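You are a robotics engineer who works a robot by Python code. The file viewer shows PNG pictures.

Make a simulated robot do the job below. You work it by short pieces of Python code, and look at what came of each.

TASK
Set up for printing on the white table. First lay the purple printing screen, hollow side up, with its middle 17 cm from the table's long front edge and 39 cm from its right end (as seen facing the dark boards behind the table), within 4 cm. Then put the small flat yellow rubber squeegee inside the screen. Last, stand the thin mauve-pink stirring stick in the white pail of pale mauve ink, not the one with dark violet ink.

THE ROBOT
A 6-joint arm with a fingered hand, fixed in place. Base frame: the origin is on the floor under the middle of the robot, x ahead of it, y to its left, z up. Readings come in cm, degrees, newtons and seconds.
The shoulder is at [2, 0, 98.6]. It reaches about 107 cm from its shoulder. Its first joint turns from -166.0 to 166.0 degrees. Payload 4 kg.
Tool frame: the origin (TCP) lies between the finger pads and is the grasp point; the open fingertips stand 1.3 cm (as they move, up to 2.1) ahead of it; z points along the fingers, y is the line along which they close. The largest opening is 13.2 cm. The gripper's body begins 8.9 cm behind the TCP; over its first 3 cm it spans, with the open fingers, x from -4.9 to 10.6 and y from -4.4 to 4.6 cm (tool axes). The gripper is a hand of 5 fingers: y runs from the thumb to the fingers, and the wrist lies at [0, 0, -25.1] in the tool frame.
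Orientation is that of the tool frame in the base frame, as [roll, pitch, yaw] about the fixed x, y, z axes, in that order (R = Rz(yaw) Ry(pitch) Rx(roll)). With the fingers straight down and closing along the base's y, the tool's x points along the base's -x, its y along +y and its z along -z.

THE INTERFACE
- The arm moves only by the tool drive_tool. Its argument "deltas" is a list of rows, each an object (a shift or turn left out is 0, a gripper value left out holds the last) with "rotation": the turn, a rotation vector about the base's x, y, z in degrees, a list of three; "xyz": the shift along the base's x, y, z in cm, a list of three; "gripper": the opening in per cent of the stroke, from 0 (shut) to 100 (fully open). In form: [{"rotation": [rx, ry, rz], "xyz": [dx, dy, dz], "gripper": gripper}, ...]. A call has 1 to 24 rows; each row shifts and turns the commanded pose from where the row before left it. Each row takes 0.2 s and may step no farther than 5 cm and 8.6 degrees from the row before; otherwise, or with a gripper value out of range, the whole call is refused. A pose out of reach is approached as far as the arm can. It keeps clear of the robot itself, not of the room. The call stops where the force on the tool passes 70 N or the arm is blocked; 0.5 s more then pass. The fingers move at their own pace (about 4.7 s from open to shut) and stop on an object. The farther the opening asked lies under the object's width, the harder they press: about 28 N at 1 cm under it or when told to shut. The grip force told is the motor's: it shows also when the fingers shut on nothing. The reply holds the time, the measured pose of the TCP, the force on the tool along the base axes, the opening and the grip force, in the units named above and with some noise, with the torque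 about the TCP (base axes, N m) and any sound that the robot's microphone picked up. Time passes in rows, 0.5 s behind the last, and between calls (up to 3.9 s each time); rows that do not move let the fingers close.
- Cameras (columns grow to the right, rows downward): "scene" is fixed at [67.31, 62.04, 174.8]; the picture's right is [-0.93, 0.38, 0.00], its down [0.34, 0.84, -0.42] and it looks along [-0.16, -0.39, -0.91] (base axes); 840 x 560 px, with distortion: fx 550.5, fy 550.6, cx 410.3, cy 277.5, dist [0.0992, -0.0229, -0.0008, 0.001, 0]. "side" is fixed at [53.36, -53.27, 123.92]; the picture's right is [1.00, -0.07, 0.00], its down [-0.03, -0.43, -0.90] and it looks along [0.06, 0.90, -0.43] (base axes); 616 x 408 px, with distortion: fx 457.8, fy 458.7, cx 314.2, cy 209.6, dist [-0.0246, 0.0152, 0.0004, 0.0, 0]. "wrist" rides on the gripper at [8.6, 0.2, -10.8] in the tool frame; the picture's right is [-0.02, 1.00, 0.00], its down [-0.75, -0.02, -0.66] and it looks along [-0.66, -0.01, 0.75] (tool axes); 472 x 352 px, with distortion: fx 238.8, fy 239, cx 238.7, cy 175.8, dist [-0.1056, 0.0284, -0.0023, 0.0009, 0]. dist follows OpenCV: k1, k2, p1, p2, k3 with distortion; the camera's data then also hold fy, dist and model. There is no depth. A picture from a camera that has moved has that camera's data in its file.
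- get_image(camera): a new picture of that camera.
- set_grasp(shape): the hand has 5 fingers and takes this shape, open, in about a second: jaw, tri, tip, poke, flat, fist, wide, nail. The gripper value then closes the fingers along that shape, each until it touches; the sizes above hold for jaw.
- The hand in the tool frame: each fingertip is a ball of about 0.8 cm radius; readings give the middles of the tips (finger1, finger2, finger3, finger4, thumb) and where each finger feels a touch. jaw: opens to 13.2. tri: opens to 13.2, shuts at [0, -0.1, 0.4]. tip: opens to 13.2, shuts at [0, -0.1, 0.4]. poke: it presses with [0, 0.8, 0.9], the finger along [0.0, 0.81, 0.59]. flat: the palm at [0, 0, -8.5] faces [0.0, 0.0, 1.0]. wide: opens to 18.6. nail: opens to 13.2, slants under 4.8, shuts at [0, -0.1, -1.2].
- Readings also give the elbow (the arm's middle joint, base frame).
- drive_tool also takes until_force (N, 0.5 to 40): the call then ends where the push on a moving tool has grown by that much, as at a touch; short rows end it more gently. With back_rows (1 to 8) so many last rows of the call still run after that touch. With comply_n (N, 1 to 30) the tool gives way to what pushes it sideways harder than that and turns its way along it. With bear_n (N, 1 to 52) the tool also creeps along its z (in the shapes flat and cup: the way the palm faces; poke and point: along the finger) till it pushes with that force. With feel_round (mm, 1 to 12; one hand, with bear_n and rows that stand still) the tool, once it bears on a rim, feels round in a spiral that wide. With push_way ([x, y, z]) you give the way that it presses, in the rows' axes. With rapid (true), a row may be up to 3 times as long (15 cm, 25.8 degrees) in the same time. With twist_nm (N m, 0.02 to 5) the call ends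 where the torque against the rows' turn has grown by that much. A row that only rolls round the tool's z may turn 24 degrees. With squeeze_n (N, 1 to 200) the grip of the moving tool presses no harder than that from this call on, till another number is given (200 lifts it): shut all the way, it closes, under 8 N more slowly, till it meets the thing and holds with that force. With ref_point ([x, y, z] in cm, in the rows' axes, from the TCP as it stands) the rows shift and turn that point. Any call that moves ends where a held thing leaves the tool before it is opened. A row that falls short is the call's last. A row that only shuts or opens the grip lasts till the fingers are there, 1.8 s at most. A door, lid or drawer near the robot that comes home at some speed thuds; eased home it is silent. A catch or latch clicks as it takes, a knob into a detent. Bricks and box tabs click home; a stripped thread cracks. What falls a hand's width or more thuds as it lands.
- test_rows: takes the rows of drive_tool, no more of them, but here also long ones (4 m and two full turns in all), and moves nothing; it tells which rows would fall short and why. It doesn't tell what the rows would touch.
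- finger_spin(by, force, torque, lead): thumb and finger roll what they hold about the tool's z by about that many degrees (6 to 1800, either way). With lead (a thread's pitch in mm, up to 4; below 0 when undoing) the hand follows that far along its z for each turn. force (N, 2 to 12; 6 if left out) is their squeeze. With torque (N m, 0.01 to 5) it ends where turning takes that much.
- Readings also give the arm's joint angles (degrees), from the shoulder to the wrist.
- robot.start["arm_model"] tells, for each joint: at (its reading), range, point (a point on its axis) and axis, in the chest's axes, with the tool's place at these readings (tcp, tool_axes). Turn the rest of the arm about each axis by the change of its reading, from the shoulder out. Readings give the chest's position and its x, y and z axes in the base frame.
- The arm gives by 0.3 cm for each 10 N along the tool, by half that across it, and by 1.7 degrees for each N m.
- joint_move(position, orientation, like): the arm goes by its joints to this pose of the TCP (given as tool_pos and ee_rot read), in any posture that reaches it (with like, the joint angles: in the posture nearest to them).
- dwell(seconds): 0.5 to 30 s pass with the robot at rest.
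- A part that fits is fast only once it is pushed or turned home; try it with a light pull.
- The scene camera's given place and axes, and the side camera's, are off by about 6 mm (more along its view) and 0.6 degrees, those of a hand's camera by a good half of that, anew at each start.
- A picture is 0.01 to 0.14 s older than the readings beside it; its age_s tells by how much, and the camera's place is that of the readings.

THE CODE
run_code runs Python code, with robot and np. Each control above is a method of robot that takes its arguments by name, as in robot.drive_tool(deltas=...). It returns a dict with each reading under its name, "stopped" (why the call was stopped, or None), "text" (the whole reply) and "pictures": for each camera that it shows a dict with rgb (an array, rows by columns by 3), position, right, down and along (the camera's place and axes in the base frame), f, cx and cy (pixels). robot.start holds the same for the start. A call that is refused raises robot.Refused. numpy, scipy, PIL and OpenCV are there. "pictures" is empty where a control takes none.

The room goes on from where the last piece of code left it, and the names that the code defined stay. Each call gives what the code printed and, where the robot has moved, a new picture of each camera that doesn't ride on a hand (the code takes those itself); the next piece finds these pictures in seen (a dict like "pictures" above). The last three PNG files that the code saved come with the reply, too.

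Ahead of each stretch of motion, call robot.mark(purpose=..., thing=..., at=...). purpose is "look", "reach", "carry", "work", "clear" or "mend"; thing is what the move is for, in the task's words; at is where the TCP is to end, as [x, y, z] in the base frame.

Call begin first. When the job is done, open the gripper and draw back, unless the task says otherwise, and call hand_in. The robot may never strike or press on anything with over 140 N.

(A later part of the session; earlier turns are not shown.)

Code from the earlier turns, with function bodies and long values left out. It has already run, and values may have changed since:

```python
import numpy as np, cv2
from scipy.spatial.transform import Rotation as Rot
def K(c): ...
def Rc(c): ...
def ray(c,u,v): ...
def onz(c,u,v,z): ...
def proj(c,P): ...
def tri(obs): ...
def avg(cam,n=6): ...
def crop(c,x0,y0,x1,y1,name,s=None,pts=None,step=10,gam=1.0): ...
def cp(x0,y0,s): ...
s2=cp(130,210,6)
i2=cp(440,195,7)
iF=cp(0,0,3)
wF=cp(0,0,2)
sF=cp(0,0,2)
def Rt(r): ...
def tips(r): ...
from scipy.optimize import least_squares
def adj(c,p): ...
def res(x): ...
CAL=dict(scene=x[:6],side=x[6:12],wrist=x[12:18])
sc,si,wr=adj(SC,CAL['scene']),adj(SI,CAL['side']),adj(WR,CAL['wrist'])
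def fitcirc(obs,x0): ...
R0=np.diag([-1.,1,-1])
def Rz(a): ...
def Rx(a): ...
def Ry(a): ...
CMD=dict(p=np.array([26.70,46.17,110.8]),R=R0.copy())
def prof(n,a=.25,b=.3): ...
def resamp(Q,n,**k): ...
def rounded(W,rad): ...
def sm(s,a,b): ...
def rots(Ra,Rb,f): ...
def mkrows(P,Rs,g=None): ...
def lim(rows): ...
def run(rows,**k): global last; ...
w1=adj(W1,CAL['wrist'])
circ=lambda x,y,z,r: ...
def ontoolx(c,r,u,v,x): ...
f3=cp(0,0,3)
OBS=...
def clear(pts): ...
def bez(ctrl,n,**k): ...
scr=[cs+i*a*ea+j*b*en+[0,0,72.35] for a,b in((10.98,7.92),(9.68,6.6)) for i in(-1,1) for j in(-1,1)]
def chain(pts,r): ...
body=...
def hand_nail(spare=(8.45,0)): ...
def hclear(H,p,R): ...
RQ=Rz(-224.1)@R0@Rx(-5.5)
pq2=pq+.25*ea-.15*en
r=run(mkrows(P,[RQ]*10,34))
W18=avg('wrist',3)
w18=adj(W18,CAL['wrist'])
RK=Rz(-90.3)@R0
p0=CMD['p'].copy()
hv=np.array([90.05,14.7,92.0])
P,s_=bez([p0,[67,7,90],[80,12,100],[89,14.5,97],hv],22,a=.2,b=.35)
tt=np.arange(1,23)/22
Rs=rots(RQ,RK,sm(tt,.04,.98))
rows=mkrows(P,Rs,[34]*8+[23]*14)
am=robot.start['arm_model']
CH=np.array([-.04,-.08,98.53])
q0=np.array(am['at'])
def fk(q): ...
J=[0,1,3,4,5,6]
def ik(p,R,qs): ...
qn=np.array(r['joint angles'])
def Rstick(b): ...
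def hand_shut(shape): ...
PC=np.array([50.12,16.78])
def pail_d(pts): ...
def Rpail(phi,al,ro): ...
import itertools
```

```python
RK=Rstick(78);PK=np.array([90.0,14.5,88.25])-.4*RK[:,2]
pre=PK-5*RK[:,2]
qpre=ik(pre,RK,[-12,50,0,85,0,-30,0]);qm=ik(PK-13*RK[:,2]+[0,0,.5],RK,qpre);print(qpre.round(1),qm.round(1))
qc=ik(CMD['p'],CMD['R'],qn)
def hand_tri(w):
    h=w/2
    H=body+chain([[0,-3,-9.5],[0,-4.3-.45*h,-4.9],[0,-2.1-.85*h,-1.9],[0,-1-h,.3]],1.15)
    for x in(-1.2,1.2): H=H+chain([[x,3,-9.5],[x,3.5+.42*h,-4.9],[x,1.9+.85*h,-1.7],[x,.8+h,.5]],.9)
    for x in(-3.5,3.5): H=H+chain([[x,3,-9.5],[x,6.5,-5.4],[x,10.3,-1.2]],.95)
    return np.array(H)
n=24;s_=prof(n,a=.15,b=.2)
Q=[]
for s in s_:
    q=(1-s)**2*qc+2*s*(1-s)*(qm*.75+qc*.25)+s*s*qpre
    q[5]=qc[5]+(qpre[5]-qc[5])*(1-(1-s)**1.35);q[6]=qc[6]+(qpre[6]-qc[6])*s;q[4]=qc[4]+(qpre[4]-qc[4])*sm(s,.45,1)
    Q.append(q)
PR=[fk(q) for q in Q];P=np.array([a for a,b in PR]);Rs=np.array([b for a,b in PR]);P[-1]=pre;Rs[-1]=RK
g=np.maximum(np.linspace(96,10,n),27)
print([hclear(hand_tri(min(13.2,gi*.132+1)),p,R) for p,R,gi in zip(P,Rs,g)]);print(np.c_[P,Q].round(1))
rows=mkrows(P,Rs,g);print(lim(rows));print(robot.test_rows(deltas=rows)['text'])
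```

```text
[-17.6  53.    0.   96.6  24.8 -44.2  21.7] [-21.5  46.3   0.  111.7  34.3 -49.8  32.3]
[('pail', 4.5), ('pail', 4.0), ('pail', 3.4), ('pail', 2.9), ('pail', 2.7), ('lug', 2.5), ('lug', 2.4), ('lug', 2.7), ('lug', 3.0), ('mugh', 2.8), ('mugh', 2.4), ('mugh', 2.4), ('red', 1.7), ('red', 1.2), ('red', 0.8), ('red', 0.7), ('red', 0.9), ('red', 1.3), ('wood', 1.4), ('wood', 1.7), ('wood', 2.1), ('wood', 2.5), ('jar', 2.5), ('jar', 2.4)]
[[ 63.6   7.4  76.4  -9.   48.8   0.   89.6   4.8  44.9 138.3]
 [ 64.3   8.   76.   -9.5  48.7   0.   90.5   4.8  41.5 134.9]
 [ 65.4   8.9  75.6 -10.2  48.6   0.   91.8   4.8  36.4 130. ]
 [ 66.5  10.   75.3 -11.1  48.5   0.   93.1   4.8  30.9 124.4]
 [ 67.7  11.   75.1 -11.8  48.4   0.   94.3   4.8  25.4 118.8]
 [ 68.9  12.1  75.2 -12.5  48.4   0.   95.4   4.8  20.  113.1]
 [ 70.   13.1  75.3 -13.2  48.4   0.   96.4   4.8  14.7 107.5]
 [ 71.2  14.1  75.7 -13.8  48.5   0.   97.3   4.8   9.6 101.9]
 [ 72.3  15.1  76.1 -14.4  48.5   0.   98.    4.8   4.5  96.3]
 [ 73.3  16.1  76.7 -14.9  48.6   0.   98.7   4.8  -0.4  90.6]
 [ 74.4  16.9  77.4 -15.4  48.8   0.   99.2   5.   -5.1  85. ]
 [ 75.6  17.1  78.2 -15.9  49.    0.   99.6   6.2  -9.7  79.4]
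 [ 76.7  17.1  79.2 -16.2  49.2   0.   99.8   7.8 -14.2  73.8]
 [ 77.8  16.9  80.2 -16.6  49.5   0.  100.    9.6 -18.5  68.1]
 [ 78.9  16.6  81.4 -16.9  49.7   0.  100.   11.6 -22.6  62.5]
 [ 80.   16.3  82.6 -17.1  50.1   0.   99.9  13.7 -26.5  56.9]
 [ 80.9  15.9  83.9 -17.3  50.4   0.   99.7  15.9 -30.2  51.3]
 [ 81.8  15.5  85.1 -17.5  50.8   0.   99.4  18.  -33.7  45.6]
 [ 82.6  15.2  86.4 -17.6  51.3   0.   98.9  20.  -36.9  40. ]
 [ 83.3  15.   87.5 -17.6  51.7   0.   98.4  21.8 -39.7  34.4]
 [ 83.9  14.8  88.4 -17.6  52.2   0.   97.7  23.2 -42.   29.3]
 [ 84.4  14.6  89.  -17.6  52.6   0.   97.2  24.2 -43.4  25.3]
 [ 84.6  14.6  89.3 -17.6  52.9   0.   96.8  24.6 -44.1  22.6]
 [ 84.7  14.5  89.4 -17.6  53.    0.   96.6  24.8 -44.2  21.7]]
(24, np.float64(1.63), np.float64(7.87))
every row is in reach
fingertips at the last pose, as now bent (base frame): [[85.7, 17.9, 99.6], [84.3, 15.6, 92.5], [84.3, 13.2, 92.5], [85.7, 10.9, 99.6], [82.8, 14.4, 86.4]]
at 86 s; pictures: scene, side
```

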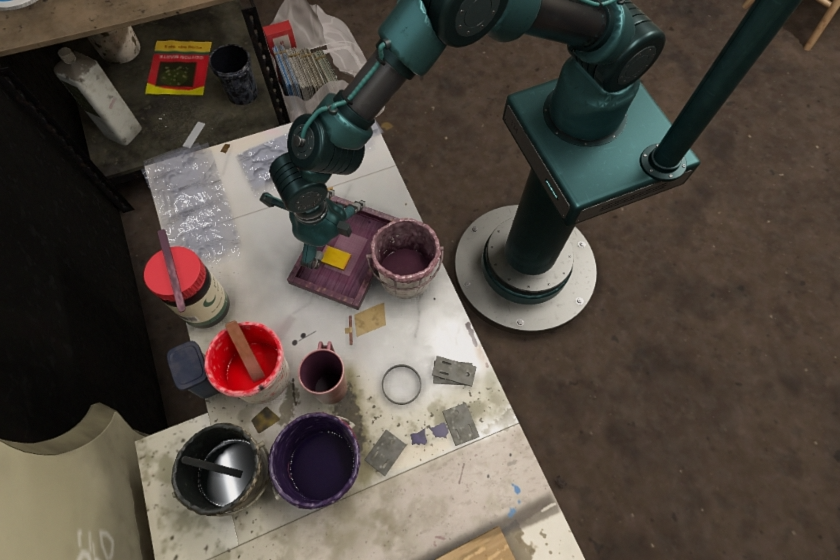

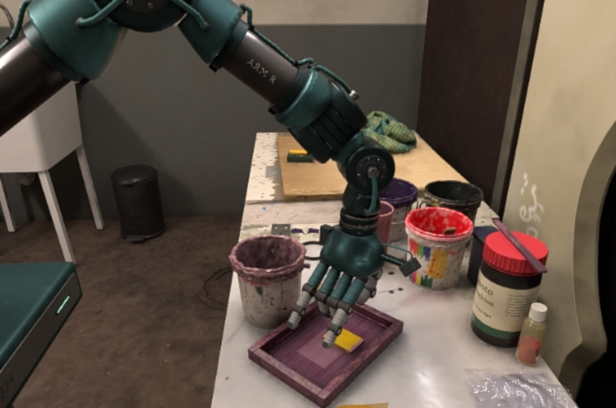

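```python
def ikpos(p,q):
    q=np.array(q,float)
    def f(x):
        q[[0,1,3]]=x;return fk(q)[0]-p
    q[[0,1,3]]=least_squares(f,q[[0,1,3]].copy()).x;return q
p0=CMD['p'].copy()
P,s_=bez([p0,[66,7,87],[74,12.5,92],pre],24,a=.15,b=.2)
Q=[];q=qc.copy()
for s,p in zip(s_,P):
    q[5]=qc[5]+(qpre[5]-qc[5])*s;q[6]=qc[6]+(qpre[6]-qc[6])*s;q[4]=qc[4]+(qpre[4]-qc[4])*s
    q=ikpos(p,q);Q.append(q.copy())
Rs=np.array([fk(q)[1] for q in Q]);Rs[-1]=RK
print([hclear(hand_tri(min(13.2,gi*.132+1)),p,R) for p,R,gi in zip(P,Rs,g)]);print(np.c_[P,Q].round(1))
rows=mkrows(P,Rs,g);print(lim(rows));print(robot.test_rows(deltas=rows)['text'])
```

```text
[('pail', 4.7), ('pail', 5.0), ('pail', 5.6), ('pail', 6.2), ('pail', 6.9), ('pail', 7.5), ('pail', 8.0), ('pail', 8.5), ('pail', 8.9), ('pail', 9.2), ('pail', 9.4), ('pail', 9.6), ('red', 9.1), ('jar', 8.1), ('jar', 7.4), ('jar', 6.8), ('jar', 5.9), ('jar', 5.1), ('wood', 4.5), ('wood', 3.7), ('wood', 3.1), ('wood', 3.0), ('jar', 2.6), ('jar', 2.4)]
[[ 63.5   7.2  76.8  -8.9  48.3   0.   89.9   5.   45.3 138.3]
 [ 63.7   7.2  77.6  -9.1  46.8   0.   91.6   5.6  42.7 134.9]
 [ 64.1   7.2  78.8  -9.6  44.8   0.   93.9   6.4  38.9 130. ]
 [ 64.6   7.4  80.1 -10.2  42.7   0.   96.3   7.4  34.6 124.4]
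 [ 65.2   7.5  81.3 -10.8  40.9   0.   98.4   8.3  30.3 118.8]
 [ 65.8   7.8  82.5 -11.5  39.3   0.  100.3   9.3  25.9 113.1]
 [ 66.6   8.1  83.7 -12.2  38.    0.  101.9  10.2  21.6 107.5]
 [ 67.4   8.4  84.7 -12.9  37.    0.  103.3  11.2  17.3 101.9]
 [ 68.3   8.8  85.7 -13.6  36.3   0.  104.4  12.1  13.   96.3]
 [ 69.3   9.3  86.6 -14.3  35.9   0.  105.3  13.1   8.7  90.6]
 [ 70.3   9.7  87.4 -14.9  35.8   0.  105.9  14.    4.4  85. ]
 [ 71.4  10.2  88.1 -15.5  36.    0.  106.3  15.    0.   79.4]
 [ 72.6  10.7  88.7 -16.1  36.6   0.  106.4  16.   -4.3  73.8]
 [ 73.8  11.2  89.2 -16.6  37.4   0.  106.3  16.9  -8.6  68.1]
 [ 75.1  11.7  89.6 -17.   38.4   0.  106.   17.9 -12.9  62.5]
 [ 76.4  12.2  89.8 -17.3  39.7   0.  105.5  18.8 -17.2  56.9]
 [ 77.7  12.7  90.  -17.6  41.3   0.  104.7  19.8 -21.5  51.3]
 [ 79.   13.1  90.1 -17.8  43.1   0.  103.8  20.7 -25.9  45.6]
 [ 80.3  13.5  90.  -17.9  45.    0.  102.5  21.7 -30.2  40. ]
 [ 81.7  13.8  89.9 -17.9  47.2   0.  101.1  22.6 -34.4  34.4]
 [ 82.9  14.1  89.8 -17.8  49.4   0.   99.5  23.5 -38.4  29.3]
 [ 83.9  14.4  89.6 -17.7  51.2   0.   98.   24.2 -41.5  25.3]
 [ 84.5  14.5  89.4 -17.6  52.5   0.   97.   24.6 -43.5  22.6]
 [ 84.7  14.5  89.4 -17.6  53.    0.   96.6  24.8 -44.2  21.7]]
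(24, np.float64(1.4), np.float64(7.35))
every row is in reach
fingertips at the last pose, as now bent (base frame): [[85.8, 17.9, 99.6], [84.4, 15.6, 92.6], [84.3, 13.2, 92.6], [85.7, 10.9, 99.6], [82.8, 14.4, 86.4]]
at 86 s; pictures: scene, side
```

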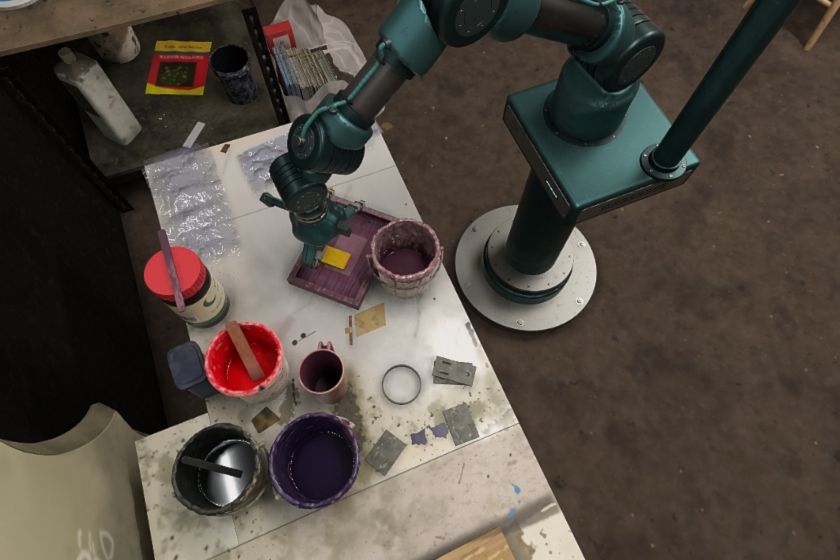

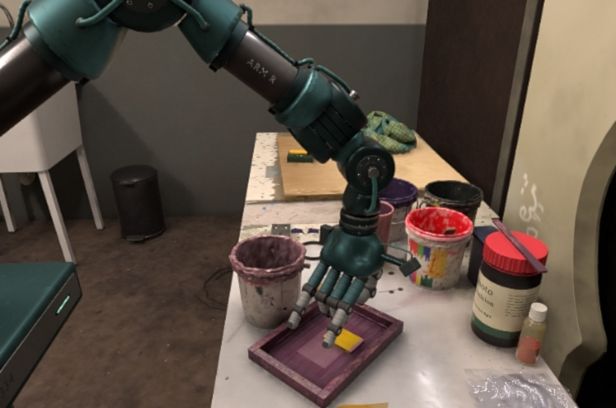

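```python
robot.mark(purpose='reach',thing='mauve-pink stirring stick',at=PK.round(1).tolist())
r=robot.set_grasp(shape='tri');print(r['text'])
r=run(rows,squeeze_n=200)
W19=avg('wrist',5);w19=adj(W19,CAL['wrist'])
stk=[[x,y,88.15] for x in(89.3,90.65) for y in(-.37,8,16.4)]
crop(w19,0,0,472,352,'a.png',s=3,step=20,pts=stk+list(tips(r))+circ(89.94,7.96,87.81,4.7))
I19=adj(avg('side',4),CAL['side']);S19=adj(avg('scene',4),CAL['scene'])
crop(I19,380,140,580,320,'b.png',s=6,pts=stk+list(tips(r)));crop(S19,130,200,330,380,'c.png',s=6,pts=stk+list(tips(r)))
```

```text
t: 86.8
tool_pos: [63.52, 6.95, 76.63]
ee_rot: [174.7, -0.2, -43.9]
force: [0.3, -0.4, 0.3]
wrist_torque: [-0.01, 0.02, 0.0]
grip_width: 13.02
grip_force: 0.0
shape: tri
fingertips: [[3.53, 10.2, -1.12], [1.2, 7.19, 0.59], [-1.18, 7.09, 0.52], [-3.47, 10.24, -1.23], [0.01, -7.36, 0.42]]
joint angles: [-8.6, 48.8, 0.0, 89.3, 5.0, 46.0, 139.1]
elbow: [38.63, 5.33, 125.36]
chest position: [-0.04, -0.08, 98.53]
chest axes: [[1.0, 0.0, 0.0], [0.0, 1.0, 0.0], [0.0, 0.0, 1.0]]
t: 92.1
tool_pos: [84.75, 14.33, 89.25]
ee_rot: [101.9, -0.1, 89.7]
force: [-0.3, -0.4, -0.7]
wrist_torque: [0.0, -0.02, -0.03]
grip_width: 3.6
grip_force: 0.0
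shape: tri
fingertips: [[3.42, 10.17, -1.13], [1.21, 2.61, 0.54], [-1.14, 2.62, 0.53], [-3.42, 9.77, -0.79], [0.04, -2.75, 0.25]]
joint angles: [-17.4, 52.9, 0.0, 96.9, 24.6, -44.7, 21.6]
elbow: [39.01, 11.35, 122.78]
joints allow a turn about the tool's z of: [150.0, -190.0]
chest position: [-0.04, -0.08, 98.53]
chest axes: [[1.0, 0.0, 0.0], [0.0, 1.0, 0.0], [0.0, 0.0, 1.0]]
CMD [84.72 14.53 89.37]
a.png scale 3 origin 0 0
b.png scale 6 origin 380 140
c.png scale 6 origin 130 200
at 92 s; pictures: scene, side, a.png, b.png, c.png
```

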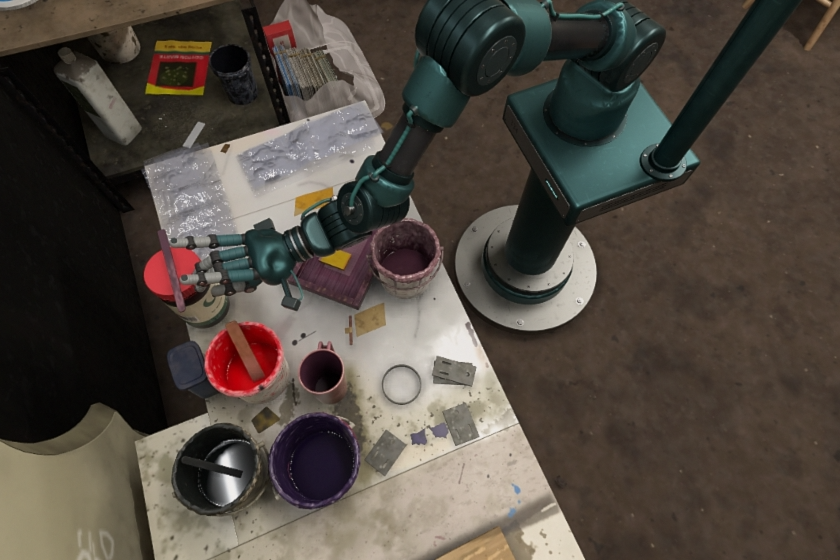

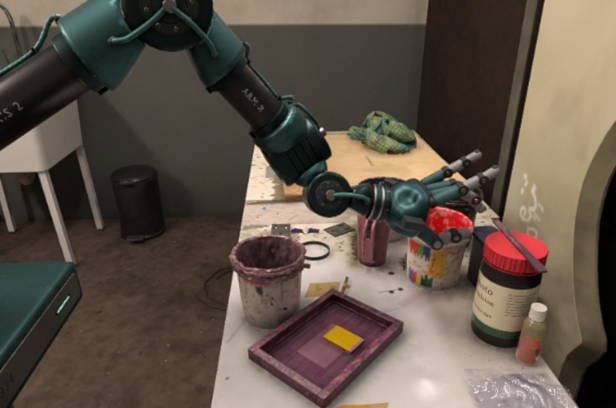

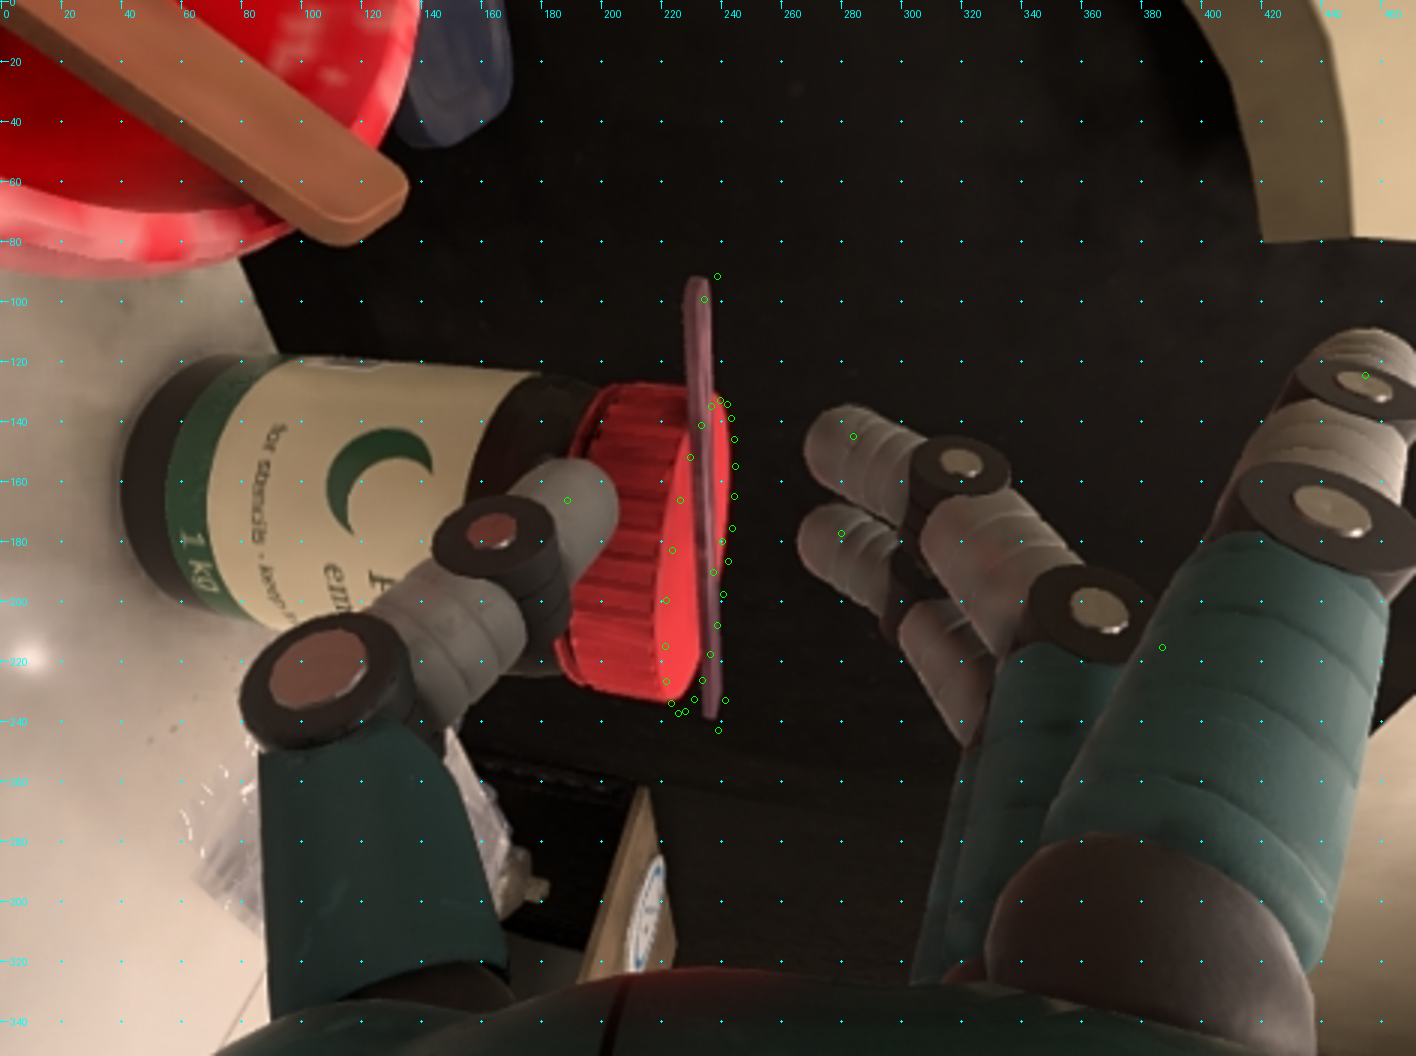

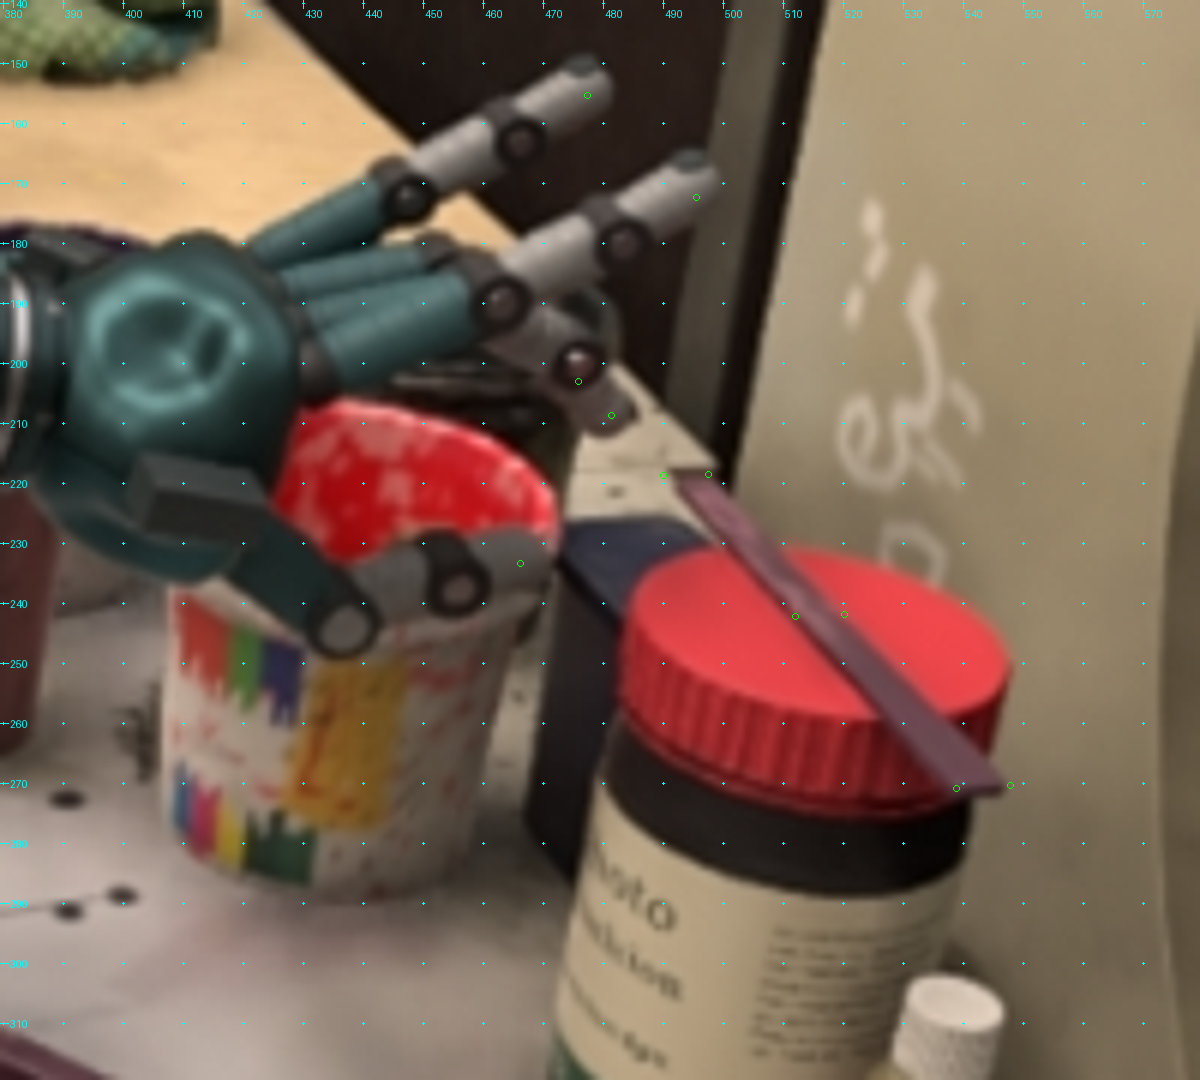

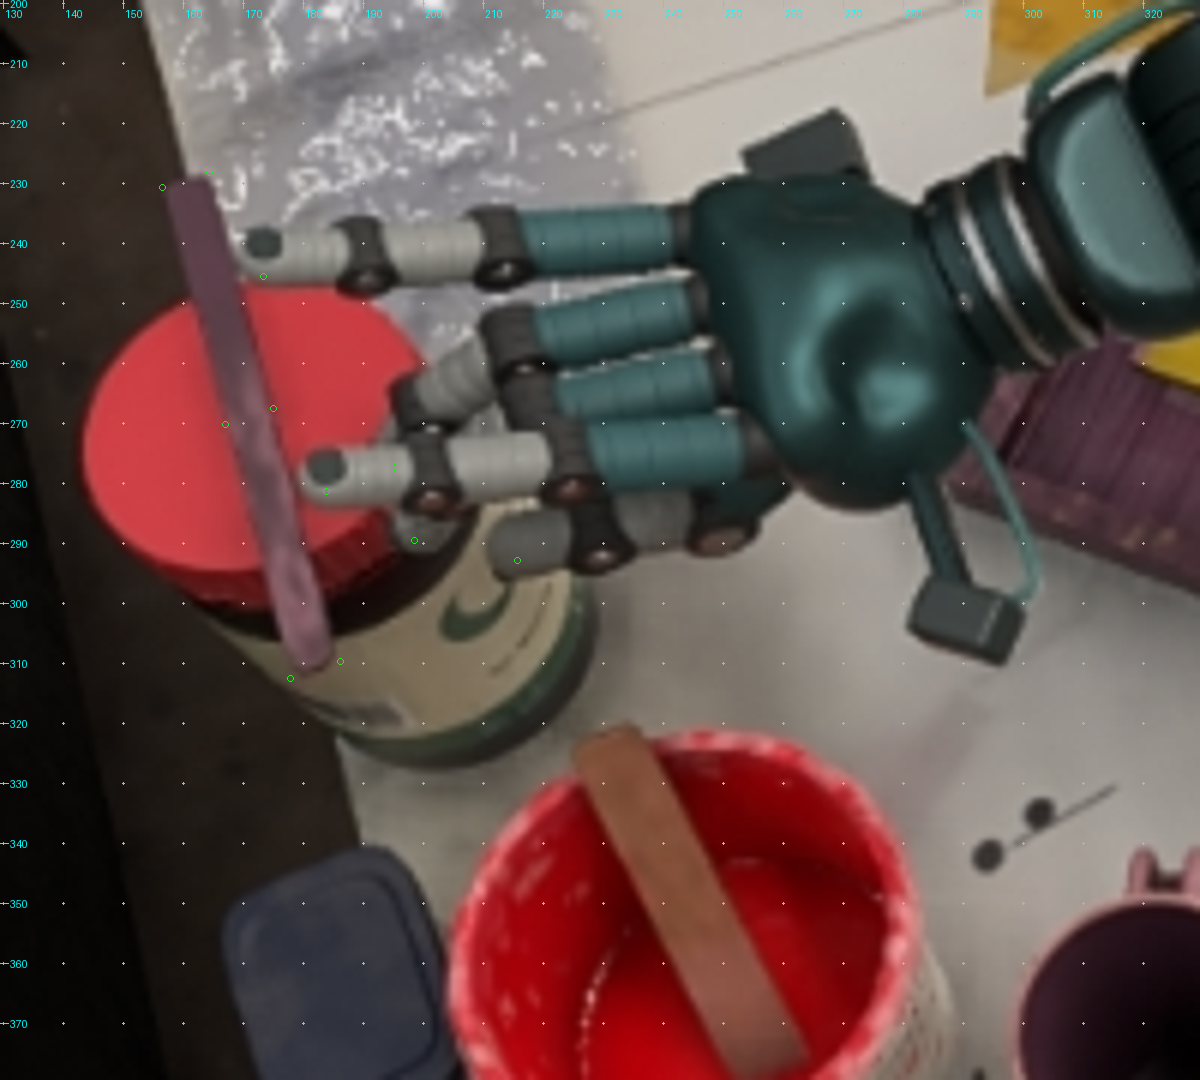

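```python
print('tips raw',proj(W19,tips(r))*3+1.5)
for c in(w19,W19):
    print(tri([(c,*f3(702,281)),(sc,*s2(313,610)),(si,*i2(384,162))]),tri([(c,*f3(713,712)),(sc,*s2(188,118)),(si,*i2(724,535))]))
    o,d=ray(c,*f3(684,325));print('near lower edge',(o+d*(89.4-o[0])/d[0]).round(2))
    o,d=ray(c,*f3(697,325));print('near upper edge',(o+d*(89.4-o[0])/d[0]).round(2))
    o,d=ray(c,*f3(711,305));print('far upper edge',(o+d*(90.6-o[0])/d[0]).round(2))
    print('wood tip',tri([(c,*f3(378,205)),(sc,*s2(607,670)),(si,*i2(72,235))]))
```

```text
tips raw [[1347.66651994  369.28343181]
 [ 850.38038503  430.5017983 ]
 [ 839.40288662  525.59346787]
 [1154.50959524  636.59529792]
 [ 572.35658078  493.40548568]]
(array([90.05, 16.49, 88.13]), [[3.0, 0.5], [0.1, 0.6], [-0.3, 0.9]]) (array([89.97, -0.36, 87.97]), [[1.4, 0.8], [0.2, 0.9], [0.2, 0.8]])
near lower edge [89.4  15.71 87.63]
near upper edge [89.4  15.73 87.94]
far upper edge [90.6  15.69 88.  ]
wood tip (array([83.67, 19.83, 84.82]), [[1.1, 5.1], [0.4, 1.1], [0.2, -0.4]])
(array([90.04, 16.47, 88.13]), [[3.0, 0.2], [0.2, 0.5], [-0.3, 1.0]]) (array([89.88, -0.45, 87.98]), [[1.7, -0.5], [0.6, 0.3], [-0.1, 1.1]])
near lower edge [89.4  15.64 87.6 ]
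near upper edge [89.4  15.66 87.91]
far upper edge [90.6  15.63 87.98]
wood tip (array([83.66, 19.85, 84.75]), [[3.2, 5.2], [0.6, 1.3], [0.1, -0.1]])
at 92 s; pictures: none, as the robot has not moved
```

```python
PK=np.array([90.05,14.65,88.12])-RK@[0,-.1,.4]
print(hclear(hand_tri(3.6),PK,RK))
P,s_=resamp(rounded([CMD['p'],PK],1),7,b=.5)
r=run(mkrows(P,[RK]*7,[27,27,26,24,22,20,20]))
W20=avg('wrist',4);w20=adj(W20,CAL['wrist'])
crop(w20,120,80,360,280,'a.png',s=5,step=20,pts=list(tips(r)))
I20=adj(avg('side',4),CAL['side']);S20=adj(avg('scene',4),CAL['scene'])
crop(I20,450,185,550,275,'b.png',s=11,pts=list(tips(r)));crop(S20,130,240,240,340,'c.png',s=10,pts=list(tips(r)))
```

```text
('jar', 0.5)
t: 94.0
tool_pos: [89.68, 14.47, 88.4]
ee_rot: [101.9, -0.1, 89.7]
force: [-0.8, 0.1, 0.4]
wrist_torque: [0.0, 0.02, -0.01]
grip_width: 2.64
grip_force: 0.0
shape: tri
fingertips: [[3.42, 10.17, -1.13], [1.18, 2.07, 0.58], [-1.23, 2.07, 0.53], [-3.54, 10.15, -1.11], [0.01, -2.26, 0.33]]
joint angles: [-15.6, 57.7, 0.0, 85.9, 20.4, -39.4, 16.7]
elbow: [41.23, 10.65, 119.27]
joints allow a turn about the tool's z of: [150.0, -190.0]
chest position: [-0.04, -0.08, 98.53]
chest axes: [[1.0, 0.0, 0.0], [0.0, 1.0, 0.0], [0.0, 0.0, 1.0]]
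CMD [89.68 14.65 88.3 ]
a.png scale 5 origin 120 80
b.png scale 11 origin 450 185
c.png scale 10 origin 130 240
at 94 s; pictures: scene, side, a.png, b.png, c.png
```

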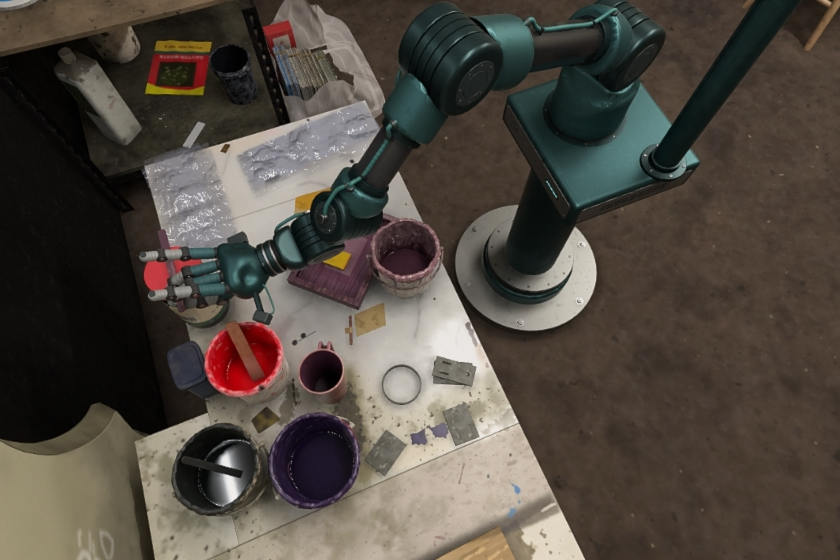

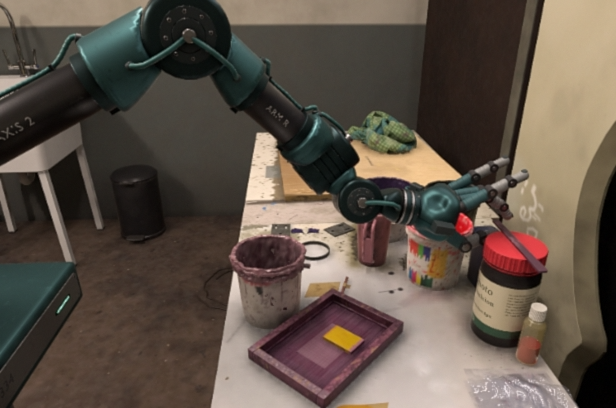

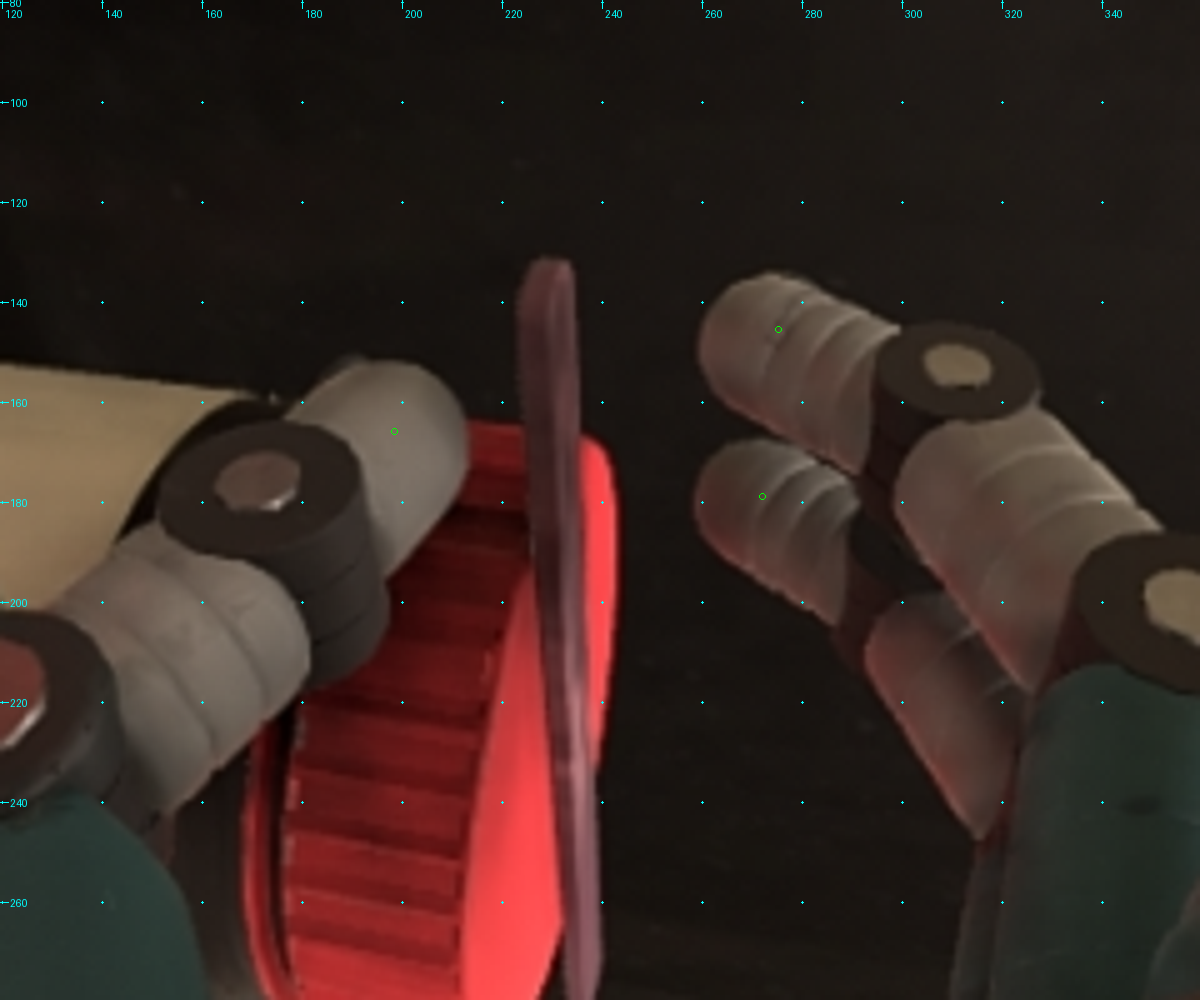

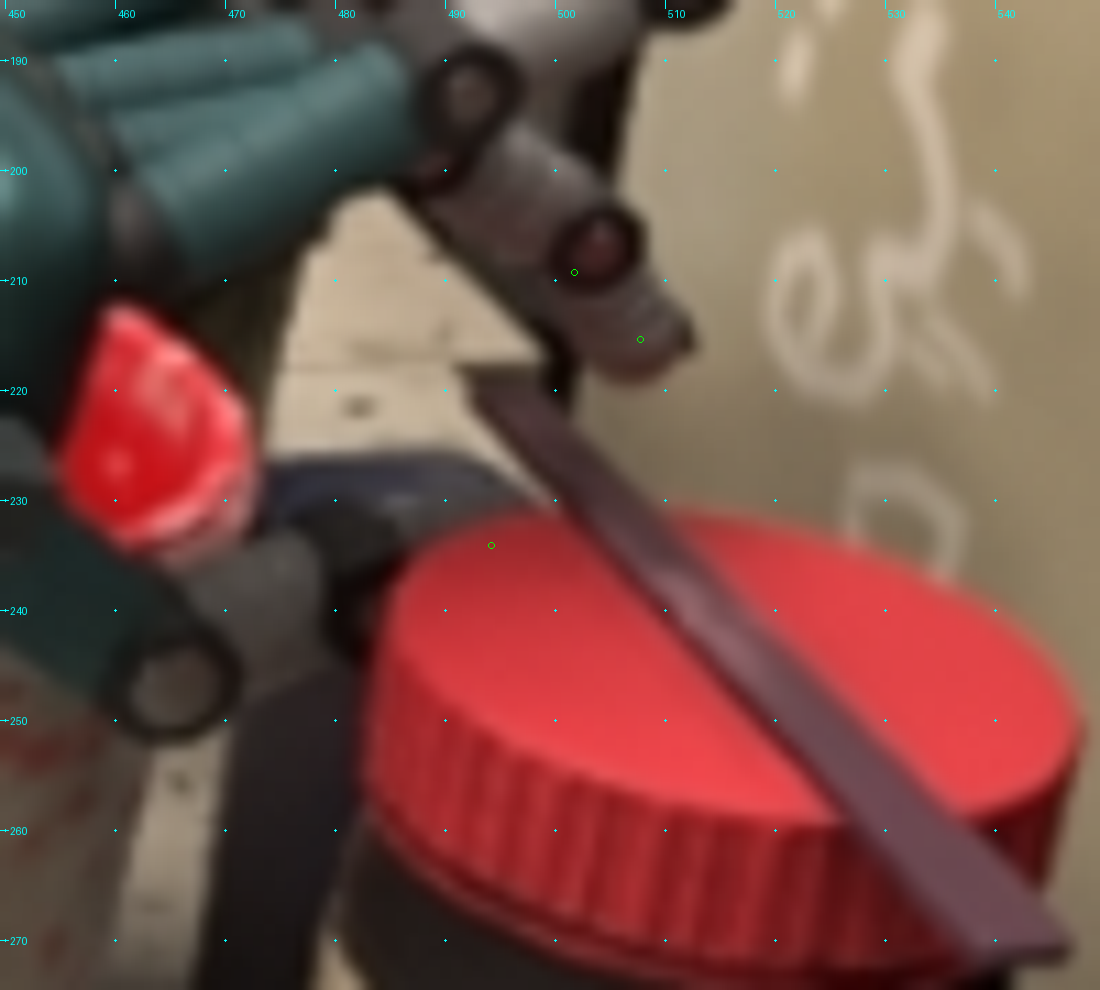

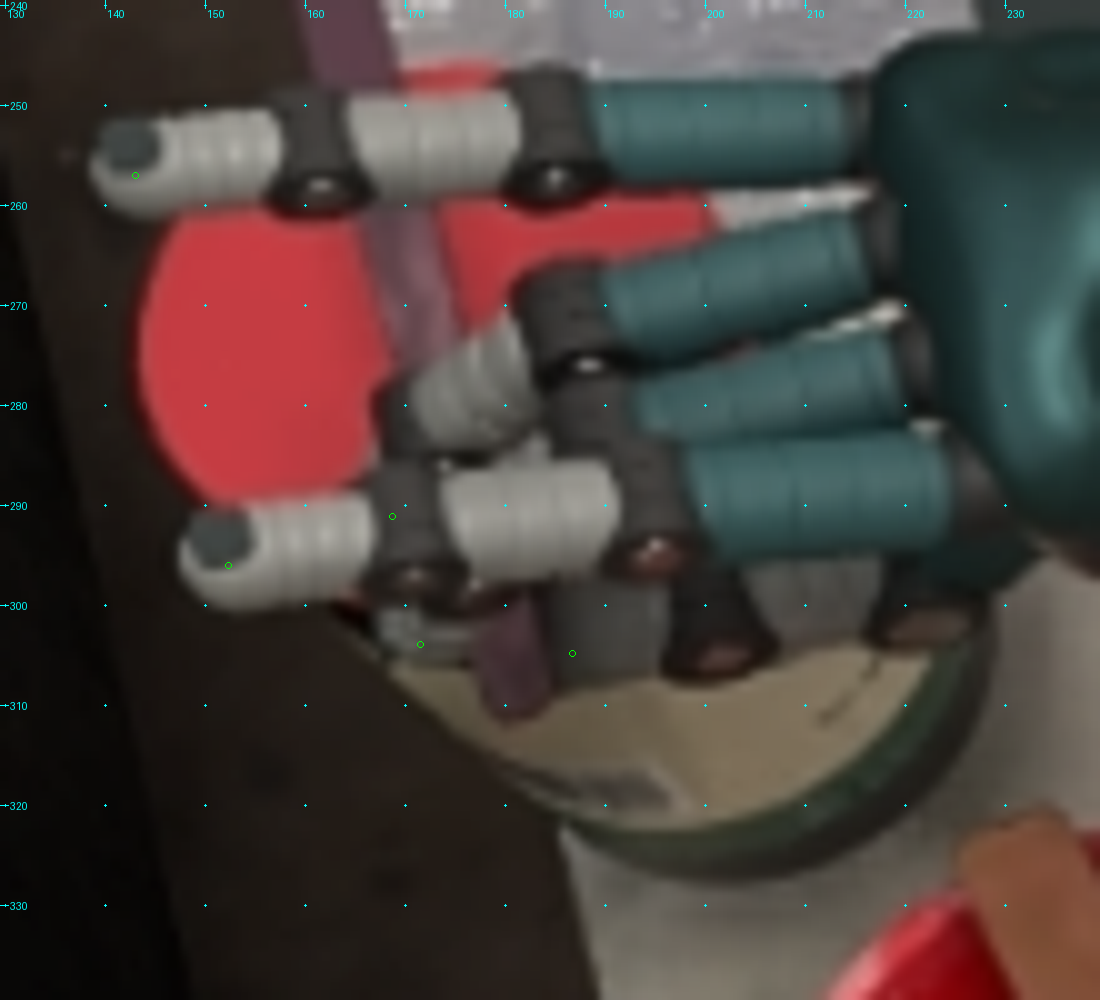

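```python
r=run([dict(xyz=[.05,0,-.2],gripper=14),dict(gripper=0),{},{}],squeeze_n=10)
W21=avg('wrist',3);w21=adj(W21,CAL['wrist'])
crop(w21,120,80,360,300,'a.png',s=5,step=20,pts=list(tips(r)))
I20=adj(avg('side',4),CAL['side']);S20=adj(avg('scene',4),CAL['scene'])
crop(I20,450,185,560,285,'b.png',s=10,pts=list(tips(r)));crop(S20,130,220,240,340,'c.png',s=9,pts=list(tips(r)))
```

```text
t: 96.5
tool_pos: [89.83, 14.65, 88.11]
ee_rot: [101.8, 0.0, 89.7]
force: [1.6, 0.3, 1.8]
mean force: [0.9, 0.17, 1.13]
wrist_torque: [0.0, -0.03, 0.02]
grip_width: 0.21
grip_force: 10.0
shape: tri
fingertips: [[3.46, 8.66, 0.05], [1.13, 0.42, 0.47], [-1.21, 0.74, 0.5], [-3.46, 8.92, -0.09], [0.05, -1.2, 0.22]]
touch: [-, [1.1, -0.1, 0.48], [-1.18, 0.15, 0.47], -, [0.15, -0.4, 0.22]]
joint angles: [-15.7, 57.9, 0.0, 85.7, 20.4, -39.5, 16.7]
elbow: [41.01, 10.98, 119.32]
joints allow a turn about the tool's z of: [150.0, -190.0]
chest position: [-0.04, -0.08, 98.53]
chest axes: [[1.0, 0.0, 0.0], [0.0, 1.0, 0.0], [0.0, 0.0, 1.0]]
CMD [89.73 14.65 88.1 ]
a.png scale 5 origin 120 80
b.png scale 10 origin 450 185
c.png scale 9 origin 130 220
at 97 s; pictures: scene, side, a.png, b.png, c.png
```

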